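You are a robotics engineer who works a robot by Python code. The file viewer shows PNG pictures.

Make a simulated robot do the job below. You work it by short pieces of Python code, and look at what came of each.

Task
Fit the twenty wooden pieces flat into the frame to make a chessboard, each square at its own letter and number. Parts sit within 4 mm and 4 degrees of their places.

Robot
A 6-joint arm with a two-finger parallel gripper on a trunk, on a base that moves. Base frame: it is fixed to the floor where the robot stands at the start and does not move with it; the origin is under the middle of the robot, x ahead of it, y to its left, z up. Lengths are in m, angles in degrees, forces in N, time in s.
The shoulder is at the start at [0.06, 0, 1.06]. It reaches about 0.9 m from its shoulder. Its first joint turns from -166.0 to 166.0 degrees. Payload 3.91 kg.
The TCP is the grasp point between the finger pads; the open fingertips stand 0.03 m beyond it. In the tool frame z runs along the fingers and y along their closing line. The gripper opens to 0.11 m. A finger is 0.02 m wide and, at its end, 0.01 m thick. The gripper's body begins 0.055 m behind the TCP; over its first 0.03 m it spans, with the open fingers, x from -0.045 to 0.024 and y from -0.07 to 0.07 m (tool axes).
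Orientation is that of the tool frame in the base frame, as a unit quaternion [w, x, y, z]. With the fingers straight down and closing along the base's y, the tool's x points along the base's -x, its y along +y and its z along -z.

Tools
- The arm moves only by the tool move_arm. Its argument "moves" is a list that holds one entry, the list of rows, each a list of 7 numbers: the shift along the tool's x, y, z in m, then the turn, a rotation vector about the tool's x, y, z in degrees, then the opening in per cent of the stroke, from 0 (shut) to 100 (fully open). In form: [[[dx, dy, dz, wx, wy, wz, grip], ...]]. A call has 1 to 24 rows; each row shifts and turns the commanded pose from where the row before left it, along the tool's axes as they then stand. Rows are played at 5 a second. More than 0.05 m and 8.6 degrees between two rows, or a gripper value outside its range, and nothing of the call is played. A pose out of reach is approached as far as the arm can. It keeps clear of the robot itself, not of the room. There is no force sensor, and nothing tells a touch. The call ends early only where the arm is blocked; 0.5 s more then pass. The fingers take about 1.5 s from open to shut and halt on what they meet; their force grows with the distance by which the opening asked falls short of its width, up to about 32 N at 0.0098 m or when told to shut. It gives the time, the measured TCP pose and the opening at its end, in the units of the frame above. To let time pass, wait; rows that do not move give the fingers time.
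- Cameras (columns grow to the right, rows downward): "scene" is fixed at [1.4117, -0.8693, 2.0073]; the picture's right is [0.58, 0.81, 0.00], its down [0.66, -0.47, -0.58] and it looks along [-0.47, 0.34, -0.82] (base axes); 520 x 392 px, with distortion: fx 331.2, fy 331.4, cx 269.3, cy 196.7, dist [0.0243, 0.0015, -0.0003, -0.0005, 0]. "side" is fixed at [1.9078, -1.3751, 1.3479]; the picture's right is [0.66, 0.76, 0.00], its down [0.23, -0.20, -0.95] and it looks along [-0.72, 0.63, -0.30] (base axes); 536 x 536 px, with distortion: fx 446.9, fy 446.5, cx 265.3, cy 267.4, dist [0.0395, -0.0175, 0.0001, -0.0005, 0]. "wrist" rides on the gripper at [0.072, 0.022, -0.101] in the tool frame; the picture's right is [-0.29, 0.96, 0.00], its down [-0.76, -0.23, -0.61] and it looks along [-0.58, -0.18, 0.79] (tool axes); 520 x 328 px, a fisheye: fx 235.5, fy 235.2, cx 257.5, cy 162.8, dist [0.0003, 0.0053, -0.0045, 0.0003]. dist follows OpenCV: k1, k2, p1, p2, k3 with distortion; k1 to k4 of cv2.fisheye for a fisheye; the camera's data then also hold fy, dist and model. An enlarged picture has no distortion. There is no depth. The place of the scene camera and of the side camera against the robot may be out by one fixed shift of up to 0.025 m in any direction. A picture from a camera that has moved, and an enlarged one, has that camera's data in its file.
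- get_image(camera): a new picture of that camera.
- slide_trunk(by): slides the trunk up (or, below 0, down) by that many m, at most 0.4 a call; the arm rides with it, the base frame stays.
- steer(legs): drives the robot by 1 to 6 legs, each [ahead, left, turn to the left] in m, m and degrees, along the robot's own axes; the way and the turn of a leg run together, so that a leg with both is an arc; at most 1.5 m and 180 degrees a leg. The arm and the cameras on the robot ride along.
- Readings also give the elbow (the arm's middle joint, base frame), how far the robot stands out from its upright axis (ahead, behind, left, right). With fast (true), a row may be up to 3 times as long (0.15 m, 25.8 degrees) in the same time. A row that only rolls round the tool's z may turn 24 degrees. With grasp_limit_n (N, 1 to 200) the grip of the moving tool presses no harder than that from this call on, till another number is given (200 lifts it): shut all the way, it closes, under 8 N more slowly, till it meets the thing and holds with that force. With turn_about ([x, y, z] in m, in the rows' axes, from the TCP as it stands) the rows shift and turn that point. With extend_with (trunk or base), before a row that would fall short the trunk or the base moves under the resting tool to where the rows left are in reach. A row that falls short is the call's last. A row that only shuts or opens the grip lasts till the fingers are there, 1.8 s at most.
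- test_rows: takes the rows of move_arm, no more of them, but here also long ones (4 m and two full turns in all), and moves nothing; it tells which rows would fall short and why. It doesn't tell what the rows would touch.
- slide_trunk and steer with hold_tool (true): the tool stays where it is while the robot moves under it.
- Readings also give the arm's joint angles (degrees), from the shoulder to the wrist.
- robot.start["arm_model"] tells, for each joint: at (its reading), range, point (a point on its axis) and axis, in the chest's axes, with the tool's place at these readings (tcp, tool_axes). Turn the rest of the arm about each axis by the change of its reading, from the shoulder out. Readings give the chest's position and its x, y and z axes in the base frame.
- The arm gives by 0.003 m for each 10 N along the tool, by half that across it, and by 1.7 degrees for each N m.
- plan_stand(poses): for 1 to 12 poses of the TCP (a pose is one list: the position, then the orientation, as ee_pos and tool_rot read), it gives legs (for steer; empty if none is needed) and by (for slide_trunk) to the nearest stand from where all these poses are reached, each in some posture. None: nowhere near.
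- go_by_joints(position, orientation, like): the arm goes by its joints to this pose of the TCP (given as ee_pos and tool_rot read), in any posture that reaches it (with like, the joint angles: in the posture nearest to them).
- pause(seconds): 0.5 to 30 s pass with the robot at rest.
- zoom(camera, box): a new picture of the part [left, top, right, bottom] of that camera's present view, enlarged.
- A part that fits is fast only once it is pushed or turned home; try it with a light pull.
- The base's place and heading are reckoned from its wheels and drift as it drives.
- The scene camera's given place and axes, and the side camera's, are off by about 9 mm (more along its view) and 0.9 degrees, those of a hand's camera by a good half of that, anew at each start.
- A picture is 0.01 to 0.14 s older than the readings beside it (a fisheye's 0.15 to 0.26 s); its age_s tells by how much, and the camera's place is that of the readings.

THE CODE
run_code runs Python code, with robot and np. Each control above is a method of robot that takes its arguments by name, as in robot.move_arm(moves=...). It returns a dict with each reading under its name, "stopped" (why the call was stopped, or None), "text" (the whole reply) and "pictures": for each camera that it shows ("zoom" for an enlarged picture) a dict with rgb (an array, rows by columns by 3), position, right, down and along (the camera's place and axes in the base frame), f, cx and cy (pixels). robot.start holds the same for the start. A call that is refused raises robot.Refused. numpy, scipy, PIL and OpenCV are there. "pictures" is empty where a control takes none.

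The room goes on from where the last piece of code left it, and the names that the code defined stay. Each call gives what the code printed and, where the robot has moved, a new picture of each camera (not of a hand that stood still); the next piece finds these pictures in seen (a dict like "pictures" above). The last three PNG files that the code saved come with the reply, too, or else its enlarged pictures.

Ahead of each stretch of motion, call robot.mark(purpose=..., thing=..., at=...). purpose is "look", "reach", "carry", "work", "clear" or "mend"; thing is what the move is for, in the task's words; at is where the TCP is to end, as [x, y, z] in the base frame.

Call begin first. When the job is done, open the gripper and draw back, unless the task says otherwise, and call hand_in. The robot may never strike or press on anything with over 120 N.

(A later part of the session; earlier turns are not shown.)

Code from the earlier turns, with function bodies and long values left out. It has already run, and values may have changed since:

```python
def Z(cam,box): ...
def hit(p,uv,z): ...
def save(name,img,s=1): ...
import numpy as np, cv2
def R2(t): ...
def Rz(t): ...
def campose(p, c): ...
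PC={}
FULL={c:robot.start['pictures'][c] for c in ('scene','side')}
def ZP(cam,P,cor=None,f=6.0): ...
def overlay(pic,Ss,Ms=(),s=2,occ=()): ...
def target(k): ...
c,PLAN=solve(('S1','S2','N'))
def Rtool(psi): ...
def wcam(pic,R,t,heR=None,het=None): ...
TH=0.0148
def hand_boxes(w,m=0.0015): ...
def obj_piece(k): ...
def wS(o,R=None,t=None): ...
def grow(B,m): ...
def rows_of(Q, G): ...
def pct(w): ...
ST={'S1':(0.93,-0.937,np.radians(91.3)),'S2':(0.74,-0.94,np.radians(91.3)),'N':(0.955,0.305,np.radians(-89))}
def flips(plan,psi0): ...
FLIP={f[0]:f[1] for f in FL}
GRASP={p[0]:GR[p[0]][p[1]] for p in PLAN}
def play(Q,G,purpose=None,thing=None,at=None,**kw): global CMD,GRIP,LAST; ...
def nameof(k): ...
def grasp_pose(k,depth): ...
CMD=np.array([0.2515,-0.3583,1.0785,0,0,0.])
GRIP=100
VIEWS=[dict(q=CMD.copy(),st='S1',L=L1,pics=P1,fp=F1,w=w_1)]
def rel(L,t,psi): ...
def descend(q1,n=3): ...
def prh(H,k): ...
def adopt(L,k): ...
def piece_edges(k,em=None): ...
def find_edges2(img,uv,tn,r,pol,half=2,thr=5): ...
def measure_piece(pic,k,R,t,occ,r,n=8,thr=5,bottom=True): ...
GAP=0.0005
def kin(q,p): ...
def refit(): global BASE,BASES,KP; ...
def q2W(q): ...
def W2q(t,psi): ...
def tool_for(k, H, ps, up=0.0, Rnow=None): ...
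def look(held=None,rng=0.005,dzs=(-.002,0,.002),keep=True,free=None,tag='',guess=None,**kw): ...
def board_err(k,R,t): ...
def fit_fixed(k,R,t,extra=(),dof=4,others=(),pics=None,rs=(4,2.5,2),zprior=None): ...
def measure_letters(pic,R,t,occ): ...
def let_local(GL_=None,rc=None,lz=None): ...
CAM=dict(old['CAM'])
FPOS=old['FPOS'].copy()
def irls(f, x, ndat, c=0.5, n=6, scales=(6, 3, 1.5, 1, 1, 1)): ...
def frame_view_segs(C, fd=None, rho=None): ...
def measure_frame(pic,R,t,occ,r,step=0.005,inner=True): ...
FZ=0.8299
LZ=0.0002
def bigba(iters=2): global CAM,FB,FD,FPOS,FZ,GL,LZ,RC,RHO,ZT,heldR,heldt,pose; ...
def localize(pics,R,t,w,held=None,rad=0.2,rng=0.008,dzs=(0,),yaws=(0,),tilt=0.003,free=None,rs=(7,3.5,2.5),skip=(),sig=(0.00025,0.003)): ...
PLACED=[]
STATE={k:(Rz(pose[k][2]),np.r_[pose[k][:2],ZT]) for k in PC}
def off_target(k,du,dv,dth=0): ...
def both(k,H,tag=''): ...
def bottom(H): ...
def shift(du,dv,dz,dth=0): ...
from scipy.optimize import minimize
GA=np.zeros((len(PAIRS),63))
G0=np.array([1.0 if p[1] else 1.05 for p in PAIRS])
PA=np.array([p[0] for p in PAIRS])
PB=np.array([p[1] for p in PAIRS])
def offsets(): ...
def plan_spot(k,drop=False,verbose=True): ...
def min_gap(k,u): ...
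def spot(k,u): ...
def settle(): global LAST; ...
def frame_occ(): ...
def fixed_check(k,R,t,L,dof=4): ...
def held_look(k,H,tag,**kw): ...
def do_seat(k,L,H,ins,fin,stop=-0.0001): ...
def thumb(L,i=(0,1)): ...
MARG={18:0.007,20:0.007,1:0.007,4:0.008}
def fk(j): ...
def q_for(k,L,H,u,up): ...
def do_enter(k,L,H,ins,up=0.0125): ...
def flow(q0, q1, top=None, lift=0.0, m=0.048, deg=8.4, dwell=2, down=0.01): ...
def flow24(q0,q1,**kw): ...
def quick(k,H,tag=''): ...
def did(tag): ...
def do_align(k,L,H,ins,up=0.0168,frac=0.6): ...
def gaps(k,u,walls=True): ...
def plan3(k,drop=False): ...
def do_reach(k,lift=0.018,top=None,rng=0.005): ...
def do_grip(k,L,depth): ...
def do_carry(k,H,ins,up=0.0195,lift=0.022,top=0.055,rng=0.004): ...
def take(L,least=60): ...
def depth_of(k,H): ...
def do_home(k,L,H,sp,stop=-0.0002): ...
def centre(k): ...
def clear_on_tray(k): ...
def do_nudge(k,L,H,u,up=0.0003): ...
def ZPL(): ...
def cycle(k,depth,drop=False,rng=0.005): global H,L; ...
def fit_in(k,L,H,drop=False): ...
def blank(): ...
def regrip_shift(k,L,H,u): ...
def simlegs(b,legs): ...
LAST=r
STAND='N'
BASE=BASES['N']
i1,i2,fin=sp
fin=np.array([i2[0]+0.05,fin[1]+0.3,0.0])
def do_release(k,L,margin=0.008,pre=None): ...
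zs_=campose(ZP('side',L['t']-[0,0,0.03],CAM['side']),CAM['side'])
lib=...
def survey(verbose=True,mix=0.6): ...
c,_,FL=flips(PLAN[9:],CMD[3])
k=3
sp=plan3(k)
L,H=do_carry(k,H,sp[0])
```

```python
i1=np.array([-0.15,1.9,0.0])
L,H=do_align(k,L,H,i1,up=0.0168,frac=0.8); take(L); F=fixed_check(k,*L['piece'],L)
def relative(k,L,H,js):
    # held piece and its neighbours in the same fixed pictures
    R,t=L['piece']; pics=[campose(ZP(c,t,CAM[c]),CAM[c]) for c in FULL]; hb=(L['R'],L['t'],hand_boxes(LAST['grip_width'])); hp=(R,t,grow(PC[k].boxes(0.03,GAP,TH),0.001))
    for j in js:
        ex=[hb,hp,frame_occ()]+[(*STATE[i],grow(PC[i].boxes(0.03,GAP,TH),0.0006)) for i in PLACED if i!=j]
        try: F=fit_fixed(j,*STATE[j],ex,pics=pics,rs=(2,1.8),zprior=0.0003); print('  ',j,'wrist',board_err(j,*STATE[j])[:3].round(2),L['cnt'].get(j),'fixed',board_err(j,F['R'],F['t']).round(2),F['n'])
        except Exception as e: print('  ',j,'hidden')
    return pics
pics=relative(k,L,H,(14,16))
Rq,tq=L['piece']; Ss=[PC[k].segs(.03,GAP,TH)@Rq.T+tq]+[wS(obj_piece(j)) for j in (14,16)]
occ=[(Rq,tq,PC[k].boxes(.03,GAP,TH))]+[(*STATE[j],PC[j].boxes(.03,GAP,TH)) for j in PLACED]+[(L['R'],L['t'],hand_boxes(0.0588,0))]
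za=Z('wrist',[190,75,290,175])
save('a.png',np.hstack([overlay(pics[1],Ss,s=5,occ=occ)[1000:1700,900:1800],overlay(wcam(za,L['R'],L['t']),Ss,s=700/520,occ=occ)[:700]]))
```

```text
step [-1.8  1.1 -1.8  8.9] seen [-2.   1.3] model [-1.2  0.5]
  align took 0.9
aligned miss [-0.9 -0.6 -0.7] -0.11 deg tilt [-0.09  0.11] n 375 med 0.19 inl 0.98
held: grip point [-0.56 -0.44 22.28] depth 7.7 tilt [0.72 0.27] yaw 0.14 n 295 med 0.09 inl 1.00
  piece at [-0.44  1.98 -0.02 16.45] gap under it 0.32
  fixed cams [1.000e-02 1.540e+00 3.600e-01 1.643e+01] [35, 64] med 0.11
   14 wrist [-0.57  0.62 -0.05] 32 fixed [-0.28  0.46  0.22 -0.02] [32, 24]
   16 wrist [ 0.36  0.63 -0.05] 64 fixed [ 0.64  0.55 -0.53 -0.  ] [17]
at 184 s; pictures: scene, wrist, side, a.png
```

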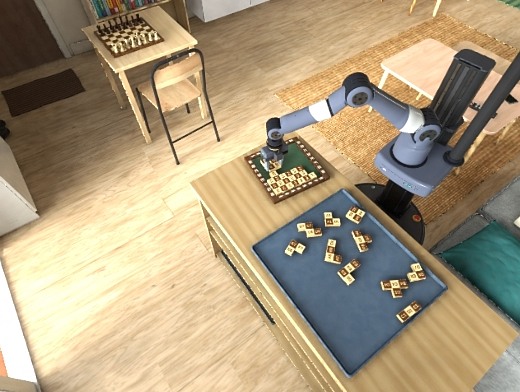

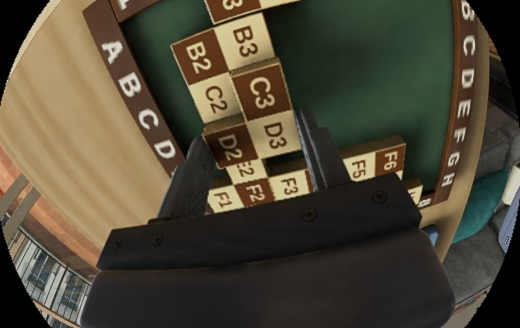

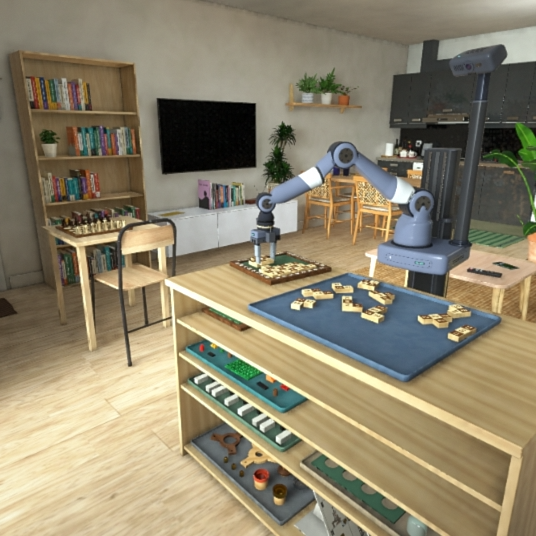

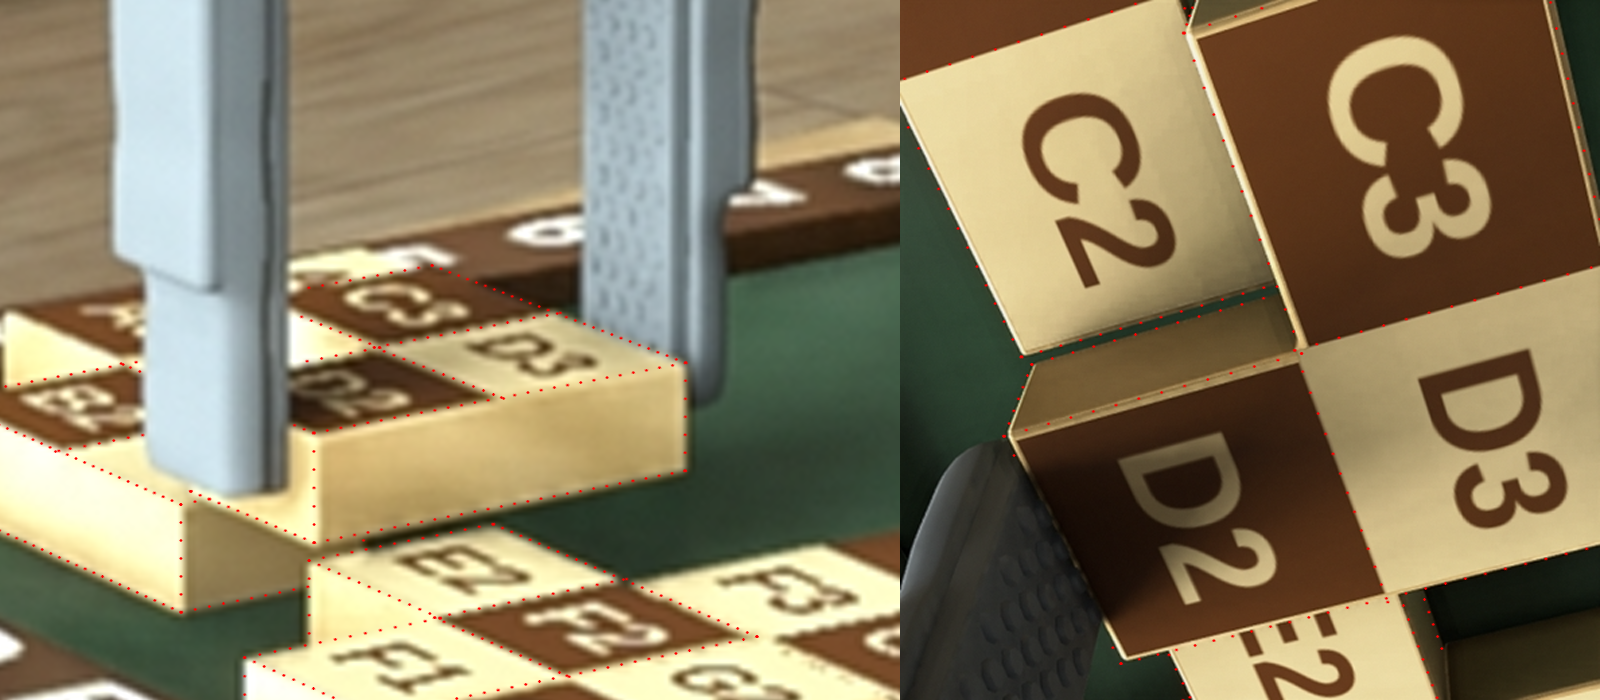

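```python
i1=np.array([-0.35,1.9,-0.05]); H0=H
L,H=do_enter(k,L,H,i1,0.0122); tl=np.degrees(np.linalg.norm((H['R']-H0['R'])[:2,2])); print('tilt change',tl,{j:(L['d'][j]*1000).round(2) for j in (14,16)})
if L['e'][3]<13.0 and tl<0.5:
    take(L); i2=np.array([-0.2,1.0,0]); fin=np.array([0.1,0.15,0])
    L,H=do_home(k,L,H,(i1,i2,fin))
    if L['ok']: L=do_release(k,L); take(L)
blank()
```

```text
entered miss [-0.6 -0.5  0. ] -0.12 deg tilt [-0.1   0.13] n 368 med 0.21 inl 0.95
held: grip point [-0.51 -0.43 22.21] depth 7.8 tilt [0.66 0.29] yaw 0.16 n 258 med 0.08 inl 0.97
  piece at [-0.14  2.05 -0.08 13.05] gap under it 0.46
tilt change 0.0643484416413904 {14: array([ 0.12, -0.1 ,  0.02]), 16: array([-0.02,  0.02, -0.47])}
at 185 s; pictures: scene, wrist, side, a.png
```

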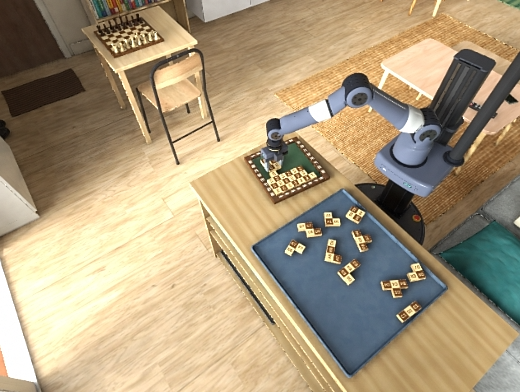

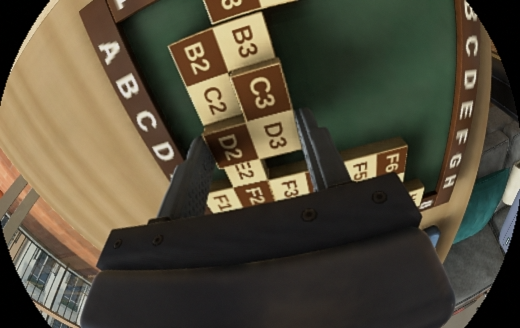

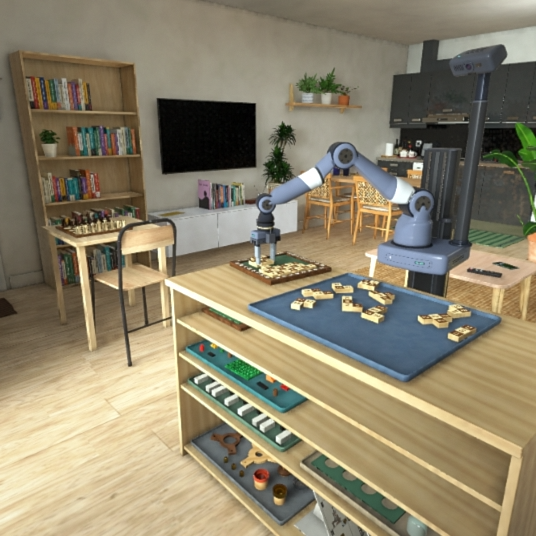

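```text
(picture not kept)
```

```python
take(L); i1=np.array([-0.15,1.9,-0.05]); i2=np.array([-0.15,1.2,0]); fin=np.array([-0.1,0.45,0])
L,H=do_home(k,L,H,(i1,i2,fin))
if L['ok']: L=do_release(k,L); take(L)
print({j:board_err(j,*STATE[j])[:3].round(2).tolist() for j in (14,16,20,3)})
blank()
```

```text
home: rows 7 took 1.5
down miss [-0.6  0.2  0.2] -0.19 deg tilt [-0.08  0.09] n 299 med 0.21 inl 0.99
held: grip point [-0.49 -0.42 22.2 ] depth 7.8 tilt [0.56 0.26] yaw 0.16 n 256 med 0.09 inl 1.00
  piece at [-0.15  1.08 -0.07  0.45] gap under it 0.49
let go miss [ 0.3 -0.   0. ] -0.01 deg tilt [-0.11  0.21] n 535 med 0.19 inl 0.98
  LIES 3 [ 0.06  1.1  -0.07  0.  ] points 204
  fixed cams [ 0.25  0.91 -0.24  0.1 ] [16, 35] med 0.08
{14: [-0.57, 0.62, -0.05], 16: [0.33, 0.67, -0.09], 20: [-0.65, 0.73, -0.01], 3: [0.06, 1.1, -0.07]}
at 188 s; pictures: scene, wrist, side, a.png
```

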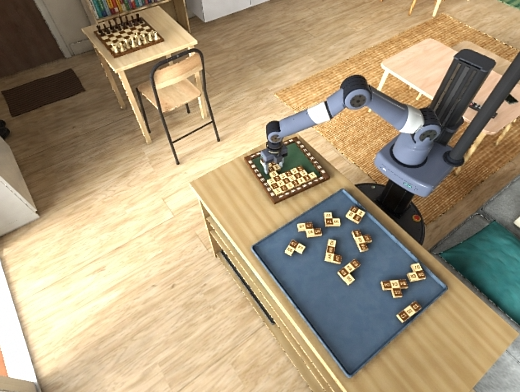

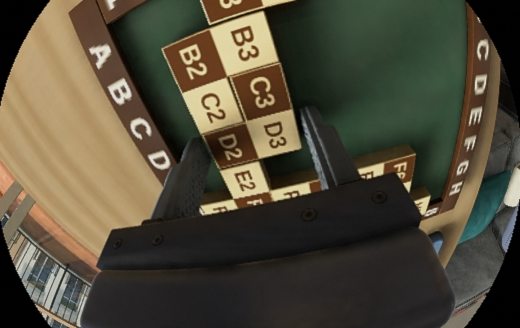

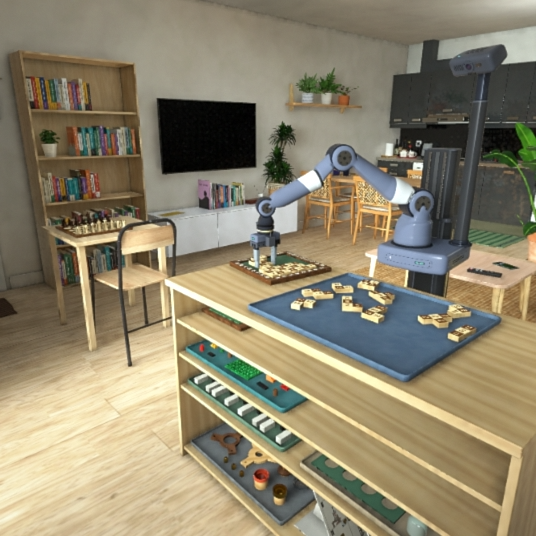

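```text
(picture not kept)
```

```python
lib=r'''
ORDER=[p[0] for p in PLAN]
def plan3(k,drop=False,verbose=True,full=False):
    todo=[j for j in ORDER if j not in PLACED]; x0=offsets(); n=len(todo); assert todo[0]==k
    rows=[];c0=[];sc=[];wt=[]
    def add(mask,j,slot,g0,s,w):
        for m in np.nonzero(mask)[0]:
            a=np.zeros(9*n)
            for i,jj in enumerate(todo): a[9*i+(slot if jj==j else 6):][:3]=GA[m,3*jj:3*jj+3]
            rows.append(a); c0.append(G0[m]+GA[m]@x0-g0); sc.append(s); wt.append(w)
    for i,j in enumerate(todo):
        done=np.array(PLACED+todo[:i]); mine=((PA==j)&np.isin(PB,done))|((PB==j)&np.isin(PA,done)); wall=(PA==j)&(PB==0)
        add(mine,j,0,1.2,0.35,1.0); add(mine,j,3,0.1,0.2,0.3); add(wall,j,3,1.0,0.35,0.4); add(mine|wall,j,6,0.25,0.15,0.3)
    A=np.array(rows); c0=np.array(c0); sc=np.array(sc); wt=np.array(wt)
    def f(v):
        z=np.minimum(-(c0+A@v)/sc,12); e=wt*np.exp(z); V=v.reshape(n,3,3); W=np.array([1,1,60.]); g=np.zeros_like(V); c=e.sum()+0.4*(V[:,2]**2*W).sum(); g[:,2]+=0.8*V[:,2]*W
        for s,w in ((0,0.08),(1,0.15)):
            d=V[:,s]-V[:,2]; c+=w*(d**2*W*[1,1,3]).sum(); g[:,s]+=2*w*d*W*[1,1,3]; g[:,2]-=2*w*d*W*[1,1,3]
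        return c,g.ravel()-A.T@(e/sc)
    V=minimize(f,np.zeros(9*n),jac=True,method='L-BFGS-B',options=dict(maxiter=2000)).x.reshape(n,3,3); i1,i2,fin=V[0]
    if verbose: print('plan',k,'enter',i1.round(2),'gap %.2f'%gaps(k,i1,False),'| at rim',i2.round(2),'%.2f'%gaps(k,i2),'| end',fin.round(2),'%.2f'%gaps(k,fin))
    if full:
        for i,j in enumerate(todo):
            y=x0.copy()
            for ii,jj in enumerate(todo): y[3*jj:3*jj+3]=V[ii,0 if jj==j else 2]
            done=np.array(PLACED+todo[:i]); mine=((PA==j)&np.isin(PB,done))|((PB==j)&np.isin(PA,done)); print('   ',j,'end',V[i,2].round(2),'entry gap %.2f'%(G0+GA@y)[mine].min())
    return i1,i2,fin
'''
open('lib21.py','w').write(lib); exec(lib)
k=7; sp=plan3(k,full=True)
t,psi=tool_for(k,dict(R=Rtool(0).T@Rz(-(GRASP[k]['ax']*np.pi/2-np.pi/2+FLIP[k]*np.pi)),t=np.array([0,0,0.024])),target(k),0.02); print(np.hypot(*(W2q(t,psi)[:2]-[0.06,0])))
ok=cycle(k,0.006); blank()
```

```text
plan 7 enter [-1.34 -0.97 -0.03] gap 2.64 | at rim [ 0.65  0.84 -0.03] 0.64 | end [-0.78  0.09 -0.03] 0.26
    7 end [-0.78  0.09 -0.03] entry gap 2.64
    10 end [0.8  0.95 0.05] entry gap 0.94
    17 end [-0.73  0.32  0.01] entry gap 2.26
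    2 end [-0.17  0.18 -0.  ] entry gap 1.32
    4 end [-0.22  0.85 -0.05] entry gap 2.30
    6 end [-0.32  0.1  -0.  ] entry gap 1.09
    8 end [-0.16  1.15  0.01] entry gap 0.95
    9 end [-0.12  0.78 -0.04] entry gap 2.46
    1 end [-0.51  1.45 -0.  ] entry gap 0.97
    5 end [ 0.02  0.78 -0.02] entry gap 0.86
0.674437728609079
plan 7 enter [-1.34 -0.97 -0.03] gap 2.64 | at rim [ 0.65  0.84 -0.03] 0.64 | end [-0.78  0.09 -0.03] 0.26
reach: rows 15 {} took 3.7
above piece miss [-0.1  1.1 -0.2] -0.11 deg tilt [-0.08  0.1 ] n 560 med 0.17 inl 1.00
gripped miss [-0.5  0.4  0.6] -0.14 deg tilt [-0.06  0.13] n 463 med 0.19 inl 1.00
held: grip point [-0.38 -0.13 24.52] depth 5.5 tilt [0.06 0.1 ] yaw -0.03 n 235 med 0.14 inl 1.00
  width 0.0587
carry: rows 17 {} reach 0.682 took 4.3
above place miss [-1.1 -1.2 -0.9] -0.14 deg tilt [0.22 0.13] n 738 med 0.23 inl 0.92
held: grip point [-0.43 -0.12 24.62] depth 5.4 tilt [0.02 0.24] yaw 0.12 n 218 med 0.22 inl 0.93
  piece at [-2.13 -2.19 -0.32 18.54] gap under it -1.30
plan 7 enter [-1.28 -0.98 -0.02] gap 2.62 | at rim [ 0.68  0.84 -0.02] 0.68 | end [-0.71  0.09 -0.02] 0.33
home: rows 9 took 1.8
down miss [-0.5 -0.4 -0.1] -0.42 deg tilt [0.26 0.13] n 683 med 0.21 inl 0.95
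held: grip point [-0.6  -0.16 24.87] depth 5.1 tilt [-0.09  0.29] yaw 0.13 n 182 med 0.16 inl 1.00
  piece at [-0.62  0.15 -0.33  0.41] gap under it 0.28
let go miss [ 0.2 -0.5 -0.3] 0.02 deg tilt [0.36 0.22] n 824 med 0.23 inl 0.97
  LIES 7 [-0.18  0.08 -0.11  0.  ] points 140
  fixed cams [-0.72 -0.11  0.7  -0.04] [28] med 0.10
at 201 s; pictures: scene, wrist, side, a.png
```

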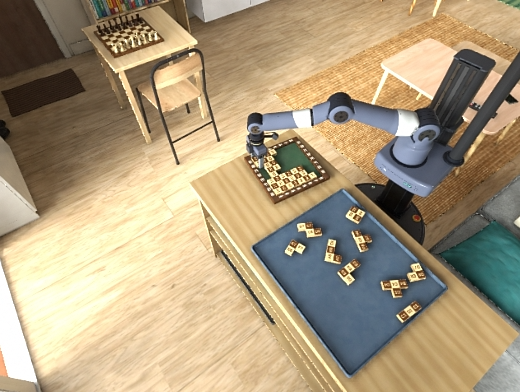

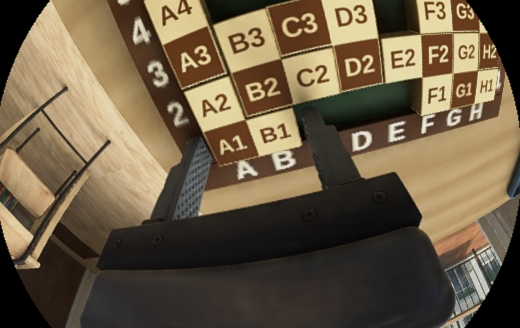

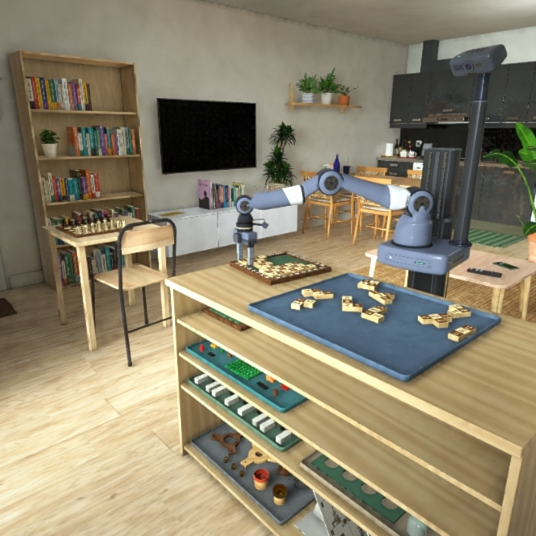

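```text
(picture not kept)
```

```python
def cycle(k,depth,drop=False,rng=0.005,look_over=False):
    global L,H
    L=do_reach(k,rng=rng)
    if look_over: survey(verbose=look_over>1)
    H=do_grip(k,L,depth); sp=plan3(k); L,H=do_carry(k,H,sp[0]); fixed_check(k,*L['piece'],L); L,H,ok=fit_in(k,L,H,drop); return ok
def fit_in(k,L,H,drop=False):
    sp=plan3(k); i1=sp[0]; room=gaps(k,i1,False)
    if room<1.75 or np.abs(L['e'][:2]-i1[:2]).max()>1.6:
        L,H=do_align(k,L,H,i1,frac=0.8); take(L); fixed_check(k,*L['piece'],L); sp=plan3(k)
        if np.abs(L['e'][:2]-sp[0][:2]).max()>1.0: print('NOT ALIGNED'); return L,H,False
    stop=depth_of(k,H)+0.001 if drop else 0.0003
    L,H=do_home(k,L,H,sp,stop); take(L)
    if not L['ok']: print('NOT SEATED'); return L,H,False
    d=sp[2][:2]-L['e'][:2]; pre=shift(d[0]/1000,d[1]/1000,0.0) if (np.abs(d).max()>0.55) else None
    if pre is not None: print('  last shift',d.round(2))
    L=do_release(k,L,pre=pre); take(L); return L,H,True
k=10; ok=cycle(k,0.009,look_over=2); blank()
```

```text
reach: rows 21 {} took 5.1
above piece miss [ 1.4 -0.4 -1.4] 0.37 deg tilt [0.05 0.04] n 291 med 0.15 inl 1.00
frame letters off by [ 0.09 -0.02] 24
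  12 was [-0.65 -0.13 -0.39] seen [ 0.37 -0.14 -0.31 -0.08] 128 0.11
  13 was [ 0.53 -0.37 -0.24] seen [ 0.56 -0.62 -0.22  0.11] 256 0.21
  18 was [ 0.81 -0.66  0.01] seen [ 0.81 -0.71 -0.12  0.08] 124 0.16
  15 was [-0.09 -0.12 -0.02] seen [ 0.48  0.11  0.06 -0.05] 224 0.15
  14 was [ 0.08  0.62 -0.11] seen [ 1.18  0.75 -0.15 -0.13] 96 0.11
  11 was [0.12 0.34 0.22] seen [0.31 0.24 0.1  0.22] 104 0.28
  16 was [ 0.45  0.67 -0.1 ] seen [0.51 0.57 0.04 0.03] 127 0.24
  20 was [-0.65  0.73 -0.01] seen [-0.75  0.83  0.18  0.03] 127 0.30
  19 was [ 0.34 -0.48  0.43] seen [ 0.31 -0.65  0.62  0.11] 128 0.17
  3 was [-0.09  1.11 -0.05] seen [-0.08  1.07 -0.12 -0.07] 240 0.14
  7 was [-0.18  0.08 -0.11] seen [-0.12 -0.24 -0.    0.03] 126 0.18
gripped miss [ 0.2 -0.3 -1.6] 0.15 deg tilt [-0.01  0.07] n 144 med 0.14 inl 0.99
held: grip point [ 0.57 -0.33 19.93] depth 10.1 tilt [-0.01 -0.12] yaw -0.18 n 131 med 0.16 inl 1.00
  width 0.0288
plan 10 enter [-0.16  2.12  0.15] gap 0.96 | at rim [0.31 0.97 0.02] 0.92 | end [0.74 0.93 0.02] 0.49
carry: rows 24 {'fast': True} reach 0.536 took 5.5
above place miss [-0.9 -0.1  1.2] -0.12 deg tilt [-0.09  0.03] n 653 med 0.27 inl 0.97
held: grip point [ 0.67 -0.28 19.54] depth 10.5 tilt [-0.14 -0.25] yaw -0.20 n 131 med 0.11 inl 1.00
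  piece at [-1.18  1.92  0.04 20.97] gap under it -0.17
  fixed cams [-0.71  1.67  0.18 20.67] [104, 93] med 0.16
plan 10 enter [-0.12  2.13  0.16] gap 0.92 | at rim [0.32 1.   0.03] 0.91 | end [0.74 0.97 0.03] 0.49
  step [ 0.1  0.9 -4.2  2.1] seen [0.1 1. ] model [0.1 0.3]
  align took 0.9
aligned miss [-0.3 -0.4 -0.6] -0.25 deg tilt [-0.1   0.01] n 622 med 0.24 inl 0.97
held: grip point [ 0.69 -0.28 19.49] depth 10.5 tilt [-0.18 -0.29] yaw -0.24 n 131 med 0.10 inl 1.00
  piece at [ 0.05  1.75  0.05 15.21] gap under it 0.98
  fixed cams [ 0.38  1.5   0.17 15.09] [89, 69] med 0.13
plan 10 enter [-0.13  2.13  0.16] gap 0.93 | at rim [0.31 1.03 0.02] 0.92 | end [0.74 1.   0.02] 0.49
home: rows 8 took 1.7
down miss [0.1 0.1 0.5] -0.18 deg tilt [-0.09 -0.01] n 535 med 0.23 inl 0.98
held: grip point [ 0.69 -0.29 19.5 ] depth 10.5 tilt [ 0.01 -0.34] yaw -0.30 n 118 med 0.13 inl 0.97
  piece at [1.21 1.63 0.16 1.42] gap under it -0.08
  last shift [-0.47 -0.63]
let go miss [-0.3 -0.3  0.4] 0.00 deg tilt [-0.1   0.03] n 643 med 0.25 inl 0.98
  LIES 10 [0.85 1.04 0.14 0.  ] points 106
  fixed cams [1.24 0.58 0.27 0.07] [64, 41] med 0.19
at 219 s; pictures: scene, wrist, side, a.png
```

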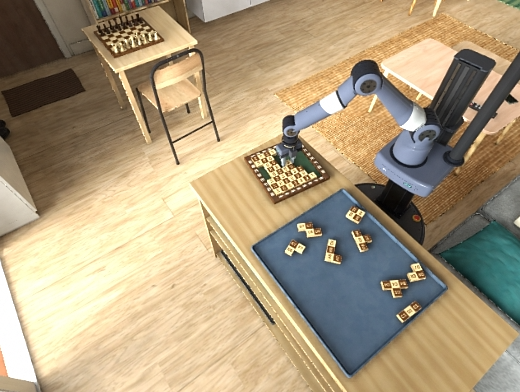

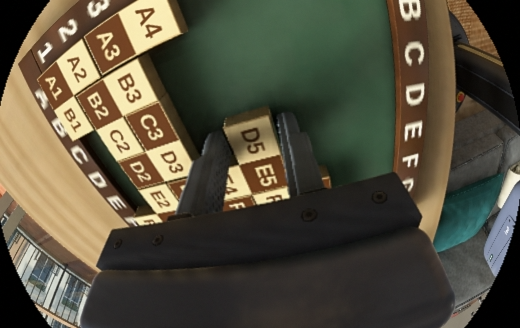

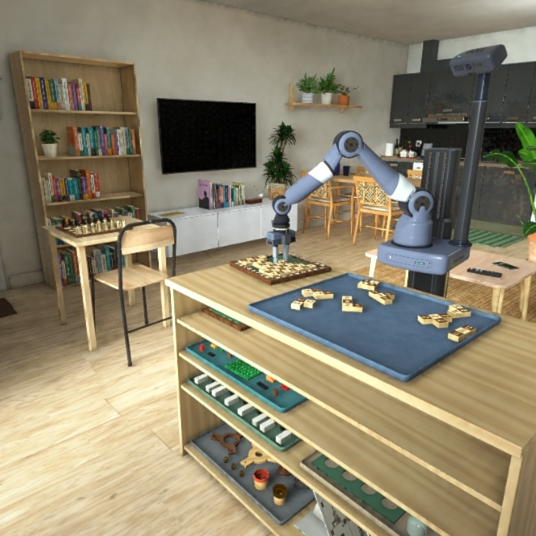

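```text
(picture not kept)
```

```python
def do_align(k,L,H,ins,up=0.0174,frac=0.75):
    t,psi=tool_for(k,H,spot(k,ins),up,L['R']); qv=rel(L,t,psi); qm=W2q(t,psi); qm[3]=qv[3]; q1=qm+(qv-qm)*frac; q1[2]=max(qv[2],(qv[2]+qm[2])/2); t0=LAST['time']
    r=play([CMD.copy(),(CMD+q1)/2,q1,q1,q1],0,'carry',nameof(k))
    if r['time']-t0>1.05: settle()
    return held_look(k,H,'aligned',rng=0.003,keep=False)
k=17; ok=cycle(k,0.008,look_over=2); blank()
```

```text
reach: rows 16 {} took 3.7
above piece miss [-0.2  0.1 -0. ] -0.21 deg tilt [0.07 0.25] n 452 med 0.21 inl 1.00
frame letters off by [ 0.09 -0.02] 24
  12 was [-0.04 -0.14 -0.36] seen [ 0.36 -0.15 -0.31 -0.08] 128 0.11
  13 was [ 0.55 -0.52 -0.23] seen [ 0.77 -0.58  0.43  0.32] 139 0.20
  18 was [ 0.81 -0.69 -0.04] seen [ 0.77 -0.72 -0.12  0.06] 114 0.19
  15 was [0.25 0.02 0.01] seen [ 0.94  0.07  0.54 -0.09] 218 0.16
  14 was [ 0.74  0.7  -0.13] seen [ 1.1   0.67 -0.13 -0.14] 112 0.10
  11 was [0.23 0.28 0.17] seen [ 0.11  1.31  0.56 -1.81] 64 0.49
  16 was [ 0.45  0.83 -0.12] seen [0.5  0.59 0.1  0.02] 127 0.23
  20 was [-0.71  0.79  0.06] seen [-0.73  0.83  0.15  0.04] 127 0.28
  19 was [ 0.32 -0.58  0.5 ] seen [-0.19 -0.17  0.52 -0.72] 65 0.11
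  3 was [-0.05  1.33 -0.02] seen [-0.09  1.07 -0.12 -0.07] 240 0.14
  7 was [-0.21 -0.02 -0.03] seen [-0.12 -0.24 -0.01  0.03] 126 0.18
  10 was [0.85 1.04 0.14] seen [ 1.07  0.78  0.26 -0.02] 210 0.24
gripped miss [-1.2  0.6  0.5] -0.43 deg tilt [0.04 0.32] n 386 med 0.22 inl 0.98
held: grip point [-0.21 -0.17 22.01] depth 8.0 tilt [0.32 0.2 ] yaw -0.05 n 240 med 0.07 inl 1.00
  width 0.0587
plan 17 enter [-1.46  2.18  0.01] gap 2.24 | at rim [-0.9   0.67  0.02] 0.72 | end [-0.9   0.28  0.02] 0.33
carry: rows 16 {} reach 0.463 took 3.7
above place miss [-0.2  1.7  1.5] -0.03 deg tilt [0.13 0.02] n 363 med 0.25 inl 0.98
held: grip point [-0.11 -0.08 21.82] depth 8.2 tilt [0.3  0.05] yaw -0.17 n 240 med 0.12 inl 0.99
  piece at [-1.7   3.91  0.1  21.13] gap under it 2.83
  fixed cams [-1.19  3.42 -0.2  20.43] [48, 71] med 0.15
plan 17 enter [-1.43  2.18  0.01] gap 2.23 | at rim [-0.83  0.67  0.01] 0.72 | end [-0.83  0.28  0.01] 0.33
aligned miss [-0.4 -0.   0.5] 0.07 deg tilt [0.12 0.03] n 359 med 0.23 inl 0.97
held: grip point [-0.09 -0.08 21.78] depth 8.2 tilt [ 0.31 -0.01] yaw -0.20 n 239 med 0.13 inl 0.99
  piece at [-1.53  1.1   0.13 17.34] gap under it 1.09
  fixed cams [-1.11  0.57 -0.21 16.91] [48, 70] med 0.13
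plan 17 enter [-1.42  2.18  0.01] gap 2.23 | at rim [-0.8   0.67  0.01] 0.72 | end [-0.8   0.28  0.01] 0.33
NOT ALIGNED
at 231 s; pictures: scene, wrist, side, a.png
```

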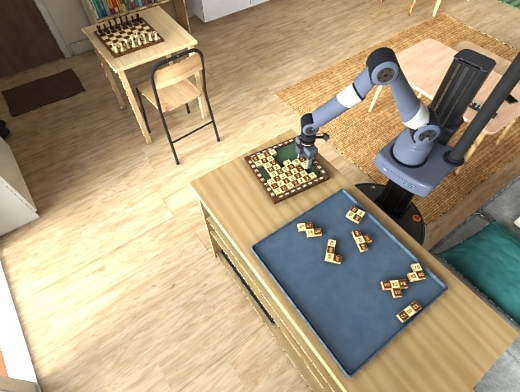

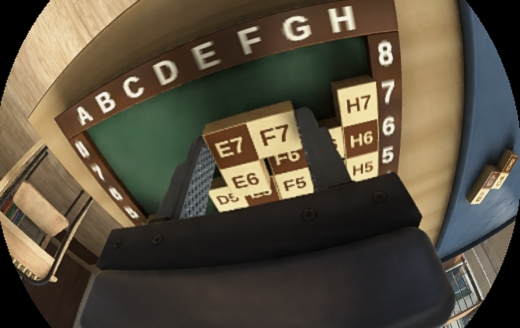

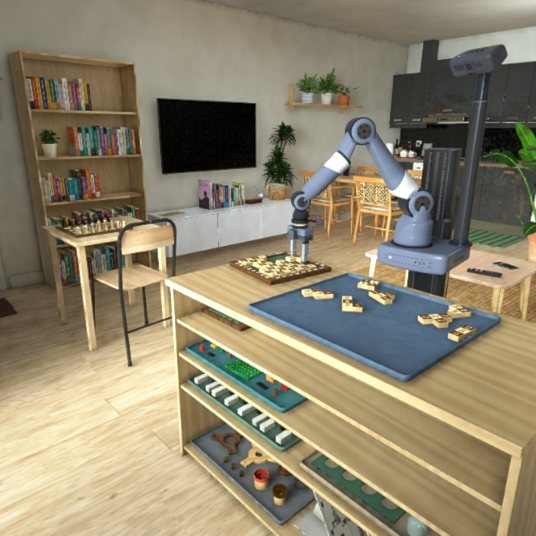

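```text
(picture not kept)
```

```python
src=open('lib9.py').read(); src=src[src.index('def refit'):src.index('def q2W')].replace("s=0.0005 if v['q'][2]<0.95 else 0.002","s=v.get('s',0.0011) if v['q'][2]<0.95 else 0.002"); exec(src)
def note_view(L,s=0.0005):
    if L['inl']>0.8: VIEWS.append(dict(q=CMD.copy(),st=STAND,L=dict(R=L['R'],t=L['t']),s=s)); refit()
note_view(L)
def blend(L,frac):
    # after a long move most of the seen miss goes away with the next move
    Rp,tp=q2W(CMD); M=dict(L); M['t']=tp+(L['t']-tp)*frac; return M
def do_align(k,L,H,ins,up=0.0174,frac=0.4):
    t,psi=tool_for(k,H,spot(k,ins),up,L['R']); q1=rel(blend(L,frac),t,psi); t0=LAST['time']
    r=play([CMD.copy(),(CMD+q1)/2,q1,q1,q1],0,'carry',nameof(k))
    if r['time']-t0>1.05: settle()
    L,H=held_look(k,H,'aligned',rng=0.003,keep=False); note_view(L); return L,H
def finish(k,L,H,sp,drop=False):
    stop=depth_of(k,H)+0.001 if drop else 0.0003
    L,H=do_home(k,L,H,sp,stop); take(L)
    if not L['ok']: print('NOT SEATED'); return L,H,False
    note_view(L,0.0007)
    d=sp[2][:2]-L['e'][:2]; pre=shift(d[0]/1000,d[1]/1000,0.0) if (np.abs(d).max()>0.55) else None
    if pre is not None: print('  last shift',d.round(2))
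    L=do_release(k,L,pre=pre); take(L); return L,H,True
def fit_in(k,L,H,drop=False):
    sp=plan3(k,verbose=False); i1=sp[0]; room=gaps(k,i1,False); wall=gaps(k,sp[1])
    if room<1.9 or np.abs(L['e'][:2]-i1[:2]).max()>1.6:
        L,H=do_align(k,L,H,i1); take(L); fixed_check(k,*L['piece'],L); sp=plan3(k)
        if np.abs(L['e'][:2]-sp[0][:2]).max()>1.2: print('NOT ALIGNED'); return L,H,False
    else: L=blend(L,0.6)
    return finish(k,L,H,sp,drop)
L,H,ok=finish(k,L,H,plan3(k)); blank()
```

```text
plan 17 enter [-1.42  2.18  0.01] gap 2.23 | at rim [-0.8   0.67  0.01] 0.72 | end [-0.8   0.28  0.01] 0.33
home: rows 9 took 1.9
down miss [0.  1.3 0.6] -0.28 deg tilt [0.14 0.04] n 330 med 0.24 inl 0.98
held: grip point [-0.09 -0.08 21.78] depth 8.2 tilt [ 0.32 -0.06] yaw -0.22 n 239 med 0.17 inl 1.00
  piece at [-0.71  1.64 -0.33  0.57] gap under it 1.59
NOT SEATED
at 233 s; pictures: scene, wrist, side, a.png
```

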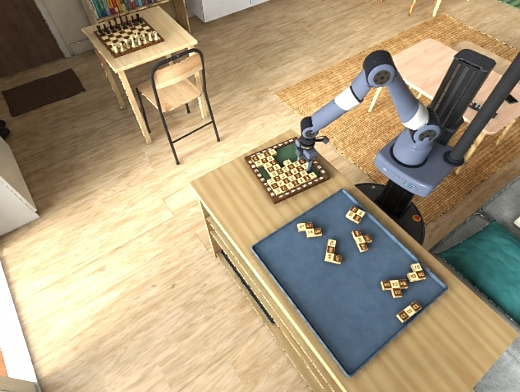

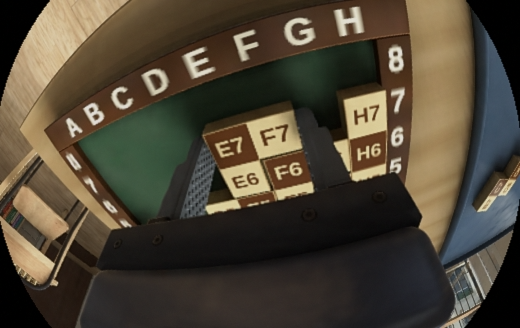

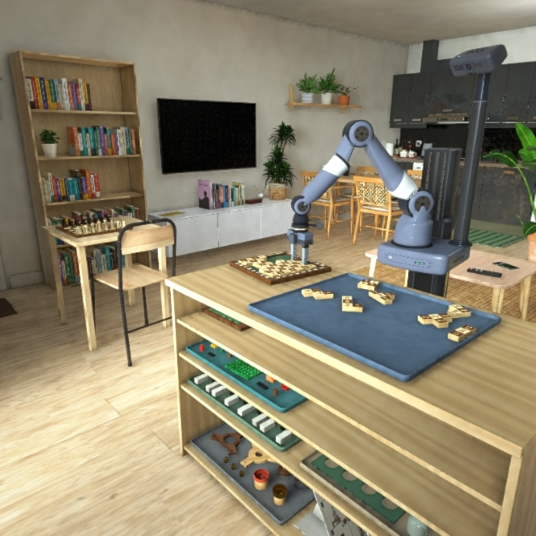

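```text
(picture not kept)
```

```python
fixed_check(k,*L['piece'],L); pics=relative(k,L,H,(10,11,19))
Rq,tq=L['piece']; za=Z('wrist',[200,95,310,205])
Ss=[PC[k].segs(.03,GAP,TH)@Rq.T+tq]+[wS(obj_piece(j)) for j in (10,11)]
occ=[(Rq,tq,PC[k].boxes(.03,GAP,TH))]+[(*STATE[j],PC[j].boxes(.03,GAP,TH)) for j in PLACED]+[(L['R'],L['t'],hand_boxes(0.0588,0))]
save('a.png',overlay(wcam(za,L['R'],L['t']),Ss,s=1.5,occ=occ))
```

```text
fixed cams [-0.5   1.36 -0.32  0.24] [11, 16] med 0.03
   10 wrist [0.98 0.88 0.18] 12 fixed [1.26 0.72 0.18 0.06] [64, 48]
   11 wrist [0.23 0.28 0.17] 45 fixed [1.29 0.37 0.38 0.18] [32, 32]
   19 wrist [ 0.17 -0.49  0.43] 91 fixed [ 0.43 -0.73  0.59  0.08] [32, 32]
at 233 s; pictures: a.png
```

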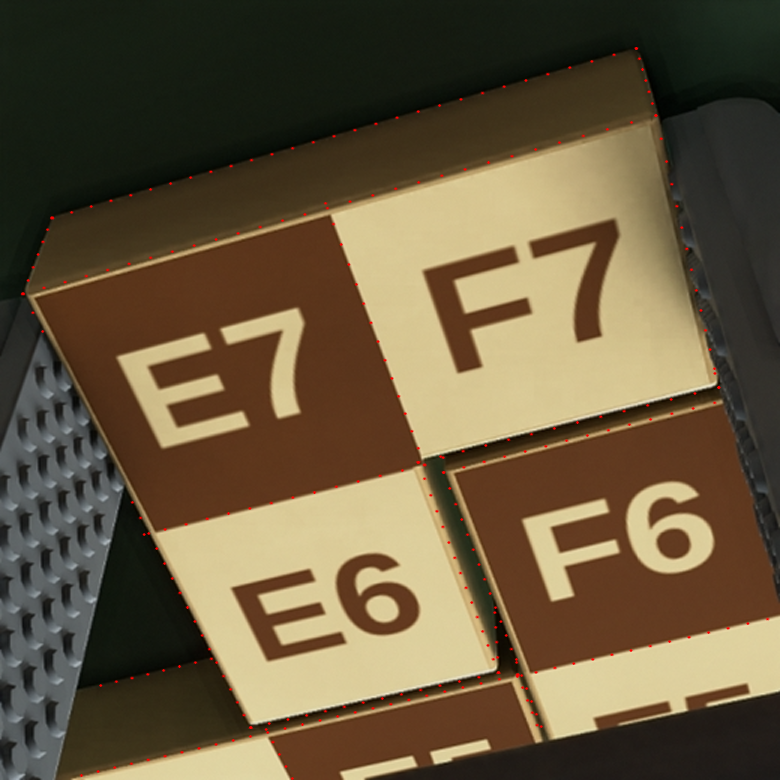

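```python
def setstate(j,u): ps=spot(j,np.array(u,float)); STATE[j]=(Rz(ps[2]),np.r_[ps[:2],ZPL()])
setstate(11,[1.1,0.4,0.3]); setstate(19,[0.3,-0.62,0.55]); setstate(13,[0.65,-0.58,0.1]); setstate(15,[0.85,0.08,0.3]); setstate(14,[1.1,0.68,-0.13]); setstate(12,[0.36,-0.15,-0.32])
note_view(L,0.0007)
L=do_release(k,L,pre=shift(-0.0001,-0.0011,0.0002)); take(L); blank()
```

```text
let go miss [ 0.7 -0.7 -0.5] 0.00 deg tilt [0.09 0.17] n 514 med 0.22 inl 0.92
  LIES 17 [-0.34 -0.08 -0.42  0.  ] points 169
  fixed cams [-0.26 -0.37 -0.27  0.07] [12, 21] med 0.08
at 234 s; pictures: scene, wrist, side, a.png
```

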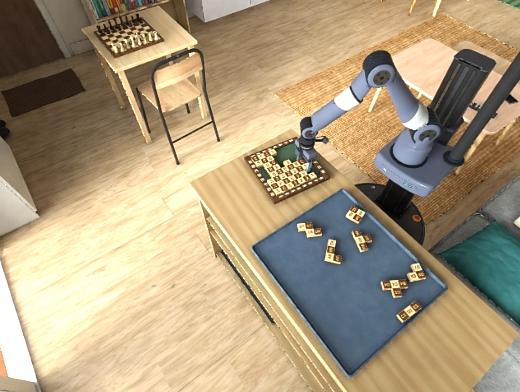

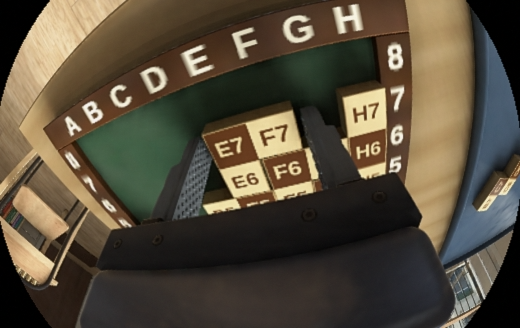

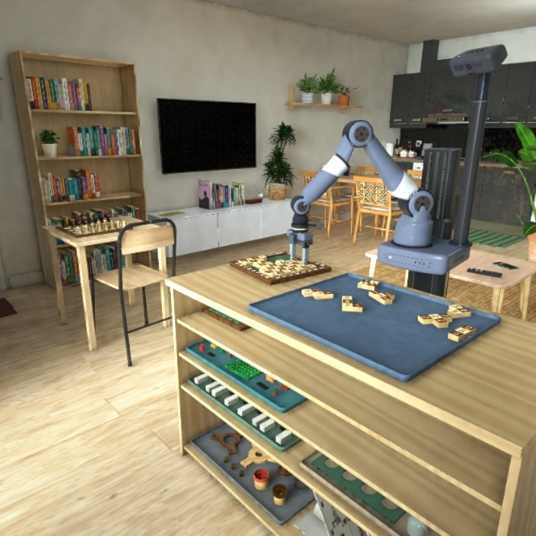

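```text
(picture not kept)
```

```python
src=open('lib20.py').read().replace("and F['med']<0.3:","and F['med']<0.3 and abs(b[3])<0.3:").replace("mix=0.6","mix=0.7").replace("if verbose: print(' ',k,'was'","if verbose and (np.abs((b-a)[:2]).max()>0.45 or verbose=='all'): print(' ',k,'was'"); exec(src)
k=2; ok=cycle(k,0.0055,look_over=2); blank()
```

```text
reach: rows 16 {} took 3.9
above piece miss [-0.5  0.1 -0.1] -0.03 deg tilt [-0.12  0.11] n 520 med 0.15 inl 1.00
frame letters off by [ 0.09 -0.02] 24
  10 was [0.98 0.88 0.18] seen [ 0.83  0.39 -0.34 -0.13] 218 0.16
  17 was [-0.34 -0.08 -0.42] seen [-0.02 -0.55 -0.19  0.17] 101 0.32
gripped miss [-0.6  0.7 -0.8] -0.04 deg tilt [-0.14  0.16] n 480 med 0.14 inl 1.00
held: grip point [-1.05 -0.18 23.65] depth 6.3 tilt [ 0.19 -0.17] yaw 0.00 n 463 med 0.14 inl 1.00
  width 0.0886
plan 2 enter [-0.15  1.73  0.01] gap 1.00 | at rim [-0.6  -0.41  0.01] 0.17 | end [-0.06  0.12  0.01] 0.70
carry: rows 23 {'fast': True} reach 0.418 took 5.1
above place miss [ 0.  -0.2 -0.3] 0.17 deg tilt [ 0.05 -0.14] n 631 med 0.28 inl 0.95
held: grip point [-1.   -0.2  23.71] depth 6.3 tilt [ 0.16 -0.18] yaw -0.01 n 463 med 0.19 inl 1.00
  piece at [-0.05  1.44  0.2  19.21] gap under it -0.55
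  fixed cams [ 0.21  1.77  0.36 19.27] [119, 118] med 0.14
aligned miss [ 0.5  0.1 -0.1] -0.14 deg tilt [ 0.05 -0.07] n 627 med 0.23 inl 0.94
held: grip point [-1.   -0.2  23.71] depth 6.3 tilt [ 0.16 -0.18] yaw -0.01 n 463 med 0.20 inl 1.00
  piece at [ 0.27  1.77 -0.28 17.41] gap under it -0.95
  fixed cams [-0.13  1.86 -0.12 16.59] [113, 112] med 0.13
plan 2 enter [-0.14  1.48 -0.  ] gap 1.07 | at rim [-0.62 -0.6   0.  ] 0.32 | end [-0.07  0.02  0.  ] 0.93
home: rows 9 took 1.9
down miss [ 0.1  0.1 -0. ] 0.10 deg tilt [ 0.08 -0.01] n 594 med 0.26 inl 0.97
held: grip point [-0.95 -0.2  23.67] depth 6.3 tilt [-0.04 -0.13] yaw 0.01 n 371 med 0.16 inl 0.97
  piece at [-0.23  0.03  0.2   0.38] gap under it 0.88
let go miss [-0.1 -0.5 -0.1] 0.01 deg tilt [-0.12 -0.23] n 843 med 0.23 inl 0.98
  LIES 2 [-0.4  -0.19  0.22  0.  ] points 252
  fixed cams [-0.44  0.28  0.13 -0.05] [81, 74] med 0.20
at 249 s; pictures: scene, wrist, side, a.png
```

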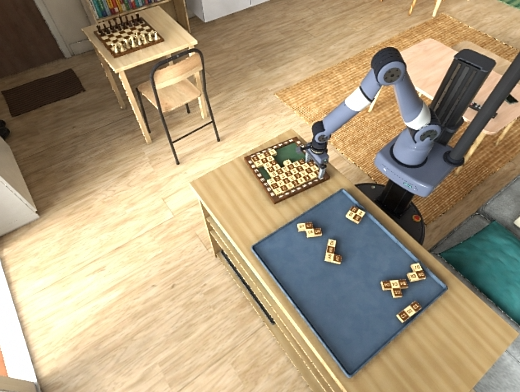

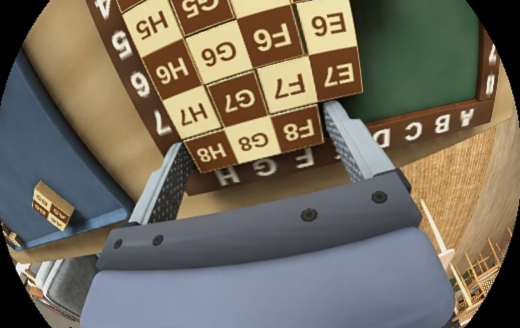

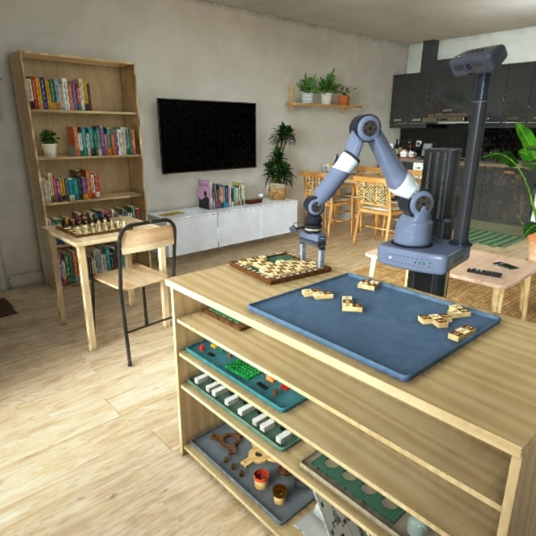

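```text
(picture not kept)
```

```python
k=4; GRASP[4]['loc']=GRASP[4]['loc']+[0.0012,0]; MARG[4]=0.007; print(clear_on_tray(4))
ok=cycle(k,0.0052,look_over=2); blank()
```

```text
(2.0, 53.9)
reach: rows 24 {'fast': True} took 5.6
above piece miss [ 0.2 -0.3 -1.2] -0.16 deg tilt [ 0.01 -0.05] n 287 med 0.21 inl 0.99
frame letters off by [ 0.1  -0.03] 20
gripped miss [-0.1 -0.  -0.6] -0.08 deg tilt [-0.03  0.  ] n 192 med 0.15 inl 0.99
held: grip point [-0.46 -0.23 24.68] depth 5.3 tilt [-0.05 -0.11] yaw -0.41 n 285 med 0.20 inl 1.00
  width 0.0589
plan 4 enter [-1.83  1.23 -0.03] gap 2.43 | at rim [-0.31 -0.7  -0.03] 0.74 | end [-0.04  0.75 -0.03] 0.28
carry: rows 22 {} reach 0.474 took 5.3
above place miss [ 0.3  0.2 -0.7] 0.10 deg tilt [-0.11  0.24] n 591 med 0.26 inl 0.97
held: grip point [-0.62 -0.4  24.77] depth 5.2 tilt [-0.01  0.08] yaw -0.13 n 294 med 0.15 inl 0.99
  piece at [-1.47  1.33 -0.21 18.66] gap under it -0.41
  fixed cams [-1.33  1.4  -0.05 18.03] [56, 74] med 0.14
home: rows 9 took 1.8
down miss [-0.8  0.4  0.1] -0.04 deg tilt [-0.14  0.14] n 514 med 0.22 inl 0.98
held: grip point [-0.67 -0.41 24.83] depth 5.2 tilt [0.03 0.18] yaw -0.09 n 297 med 0.19 inl 0.99
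  piece at [-0.93  0.83 -0.2   0.75] gap under it 0.15
  last shift [ 0.89 -0.09]
let go miss [0.5 0.5 0.1] 0.02 deg tilt [-0.23  0.14] n 726 med 0.19 inl 0.98
  LIES 4 [ 0.21  0.75 -0.05  0.  ] points 211
  fixed cams [ 0.28  0.49 -0.05  0.09] [22, 31] med 0.13
at 266 s; pictures: scene, wrist, side, a.png
```

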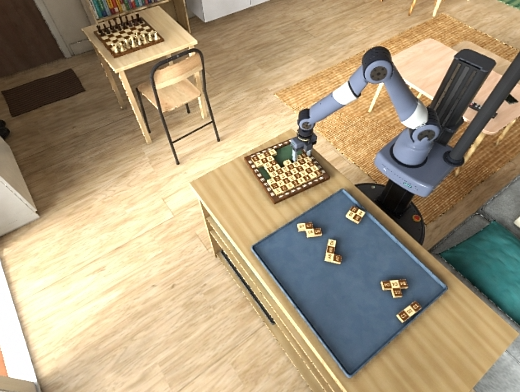

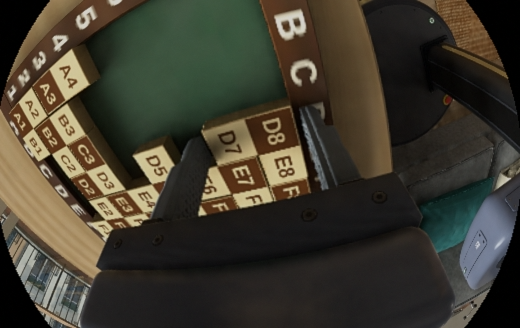

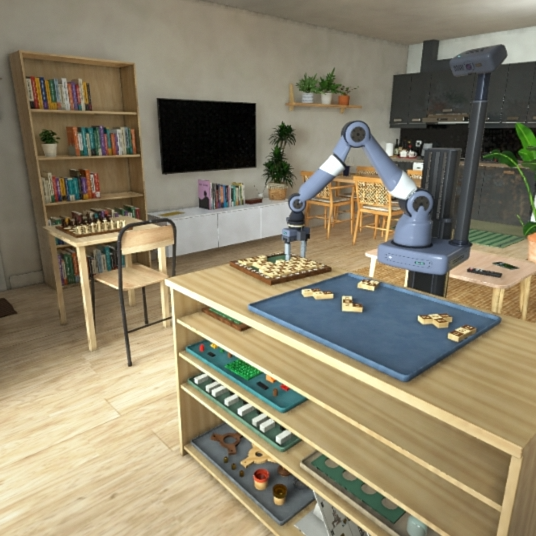

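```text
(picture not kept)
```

```python
k=6; t,psi=grasp_pose(k,-0.014); q1=W2q(t,psi); print('reach',np.hypot(q1[0]-.06,q1[1]))
Q,kw=flow24(CMD,q1,top=max(CMD[2]+0.045,q1[2]+0.022),lift=0.018,down=0.004,dwell=0); Q=Q[:-2]+[q1,q1+[0,0,-0.021,0,0,0]]
tx=robot.test_rows(moves=[rows_of(Q,[GRIP]*len(Q))])['text']; print(len(Q),tx)
if 'every row' in tx:
    L=do_reach(k); survey(); H=do_grip(k,L,0.0048); sp=plan3(k); L,H=do_carry(k,H,sp[0]); fixed_check(k,*L['piece'],L)
    L,H=do_align(k,L,H,plan3(k,verbose=False)[0]); take(L); fixed_check(k,*L['piece'],L); sp=plan3(k)
blank()
```

```text
reach 0.6895348176434716
24 every row is in reach
reach: rows 24 {} took 5.5
above piece miss [-0.8  0.8 -1.1] -0.19 deg tilt [-0.05  0.04] n 348 med 0.17 inl 1.00
frame letters off by [ 0.12 -0.03] 18
gripped miss [-0.6  1.1 -0.3] 0.14 deg tilt [-0.13  0.06] n 318 med 0.18 inl 0.98
held: grip point [-0.51 -0.21 25.32] depth 4.7 tilt [0.27 0.08] yaw 0.11 n 348 med 0.16 inl 1.00
  width 0.0889
plan 6 enter [ 0.45 -1.02 -0.  ] gap 1.55 | at rim [0.12 0.9  0.  ] 0.72 | end [ 0.09  0.11 -0.  ] 1.16
carry: rows 24 {} reach 0.647 took 5.8
above place miss [ 0.5 -0.9  0.2] 0.26 deg tilt [0.29 0.23] n 1131 med 0.23 inl 0.97
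held: grip point [-0.43 -0.16 25.19] depth 4.8 tilt [0.36 0.08] yaw 0.12 n 341 med 0.11 inl 0.99
  piece at [ 1.23 -1.62  0.25 19.79] gap under it -0.78
  fixed cams [ 1.   -2.2   0.26 19.2 ] [35, 66] med 0.17
aligned miss [ 0.8 -0.8 -1. ] -0.02 deg tilt [0.29 0.27] n 1105 med 0.22 inl 0.98
held: grip point [-0.46 -0.17 25.24] depth 4.8 tilt [0.41 0.12] yaw 0.13 n 340 med 0.11 inl 1.00
  piece at [ 1.09 -1.54 -0.27 16.32] gap under it -0.73
  fixed cams [ 0.71 -1.95 -0.21 15.67] [35, 71] med 0.18
plan 6 enter [ 0.46 -1.03 -0.  ] gap 1.56 | at rim [ 0.12  0.89 -0.  ] 0.70 | end [ 0.09  0.1  -0.  ] 1.15
at 281 s; pictures: scene, wrist, side, a.png
```

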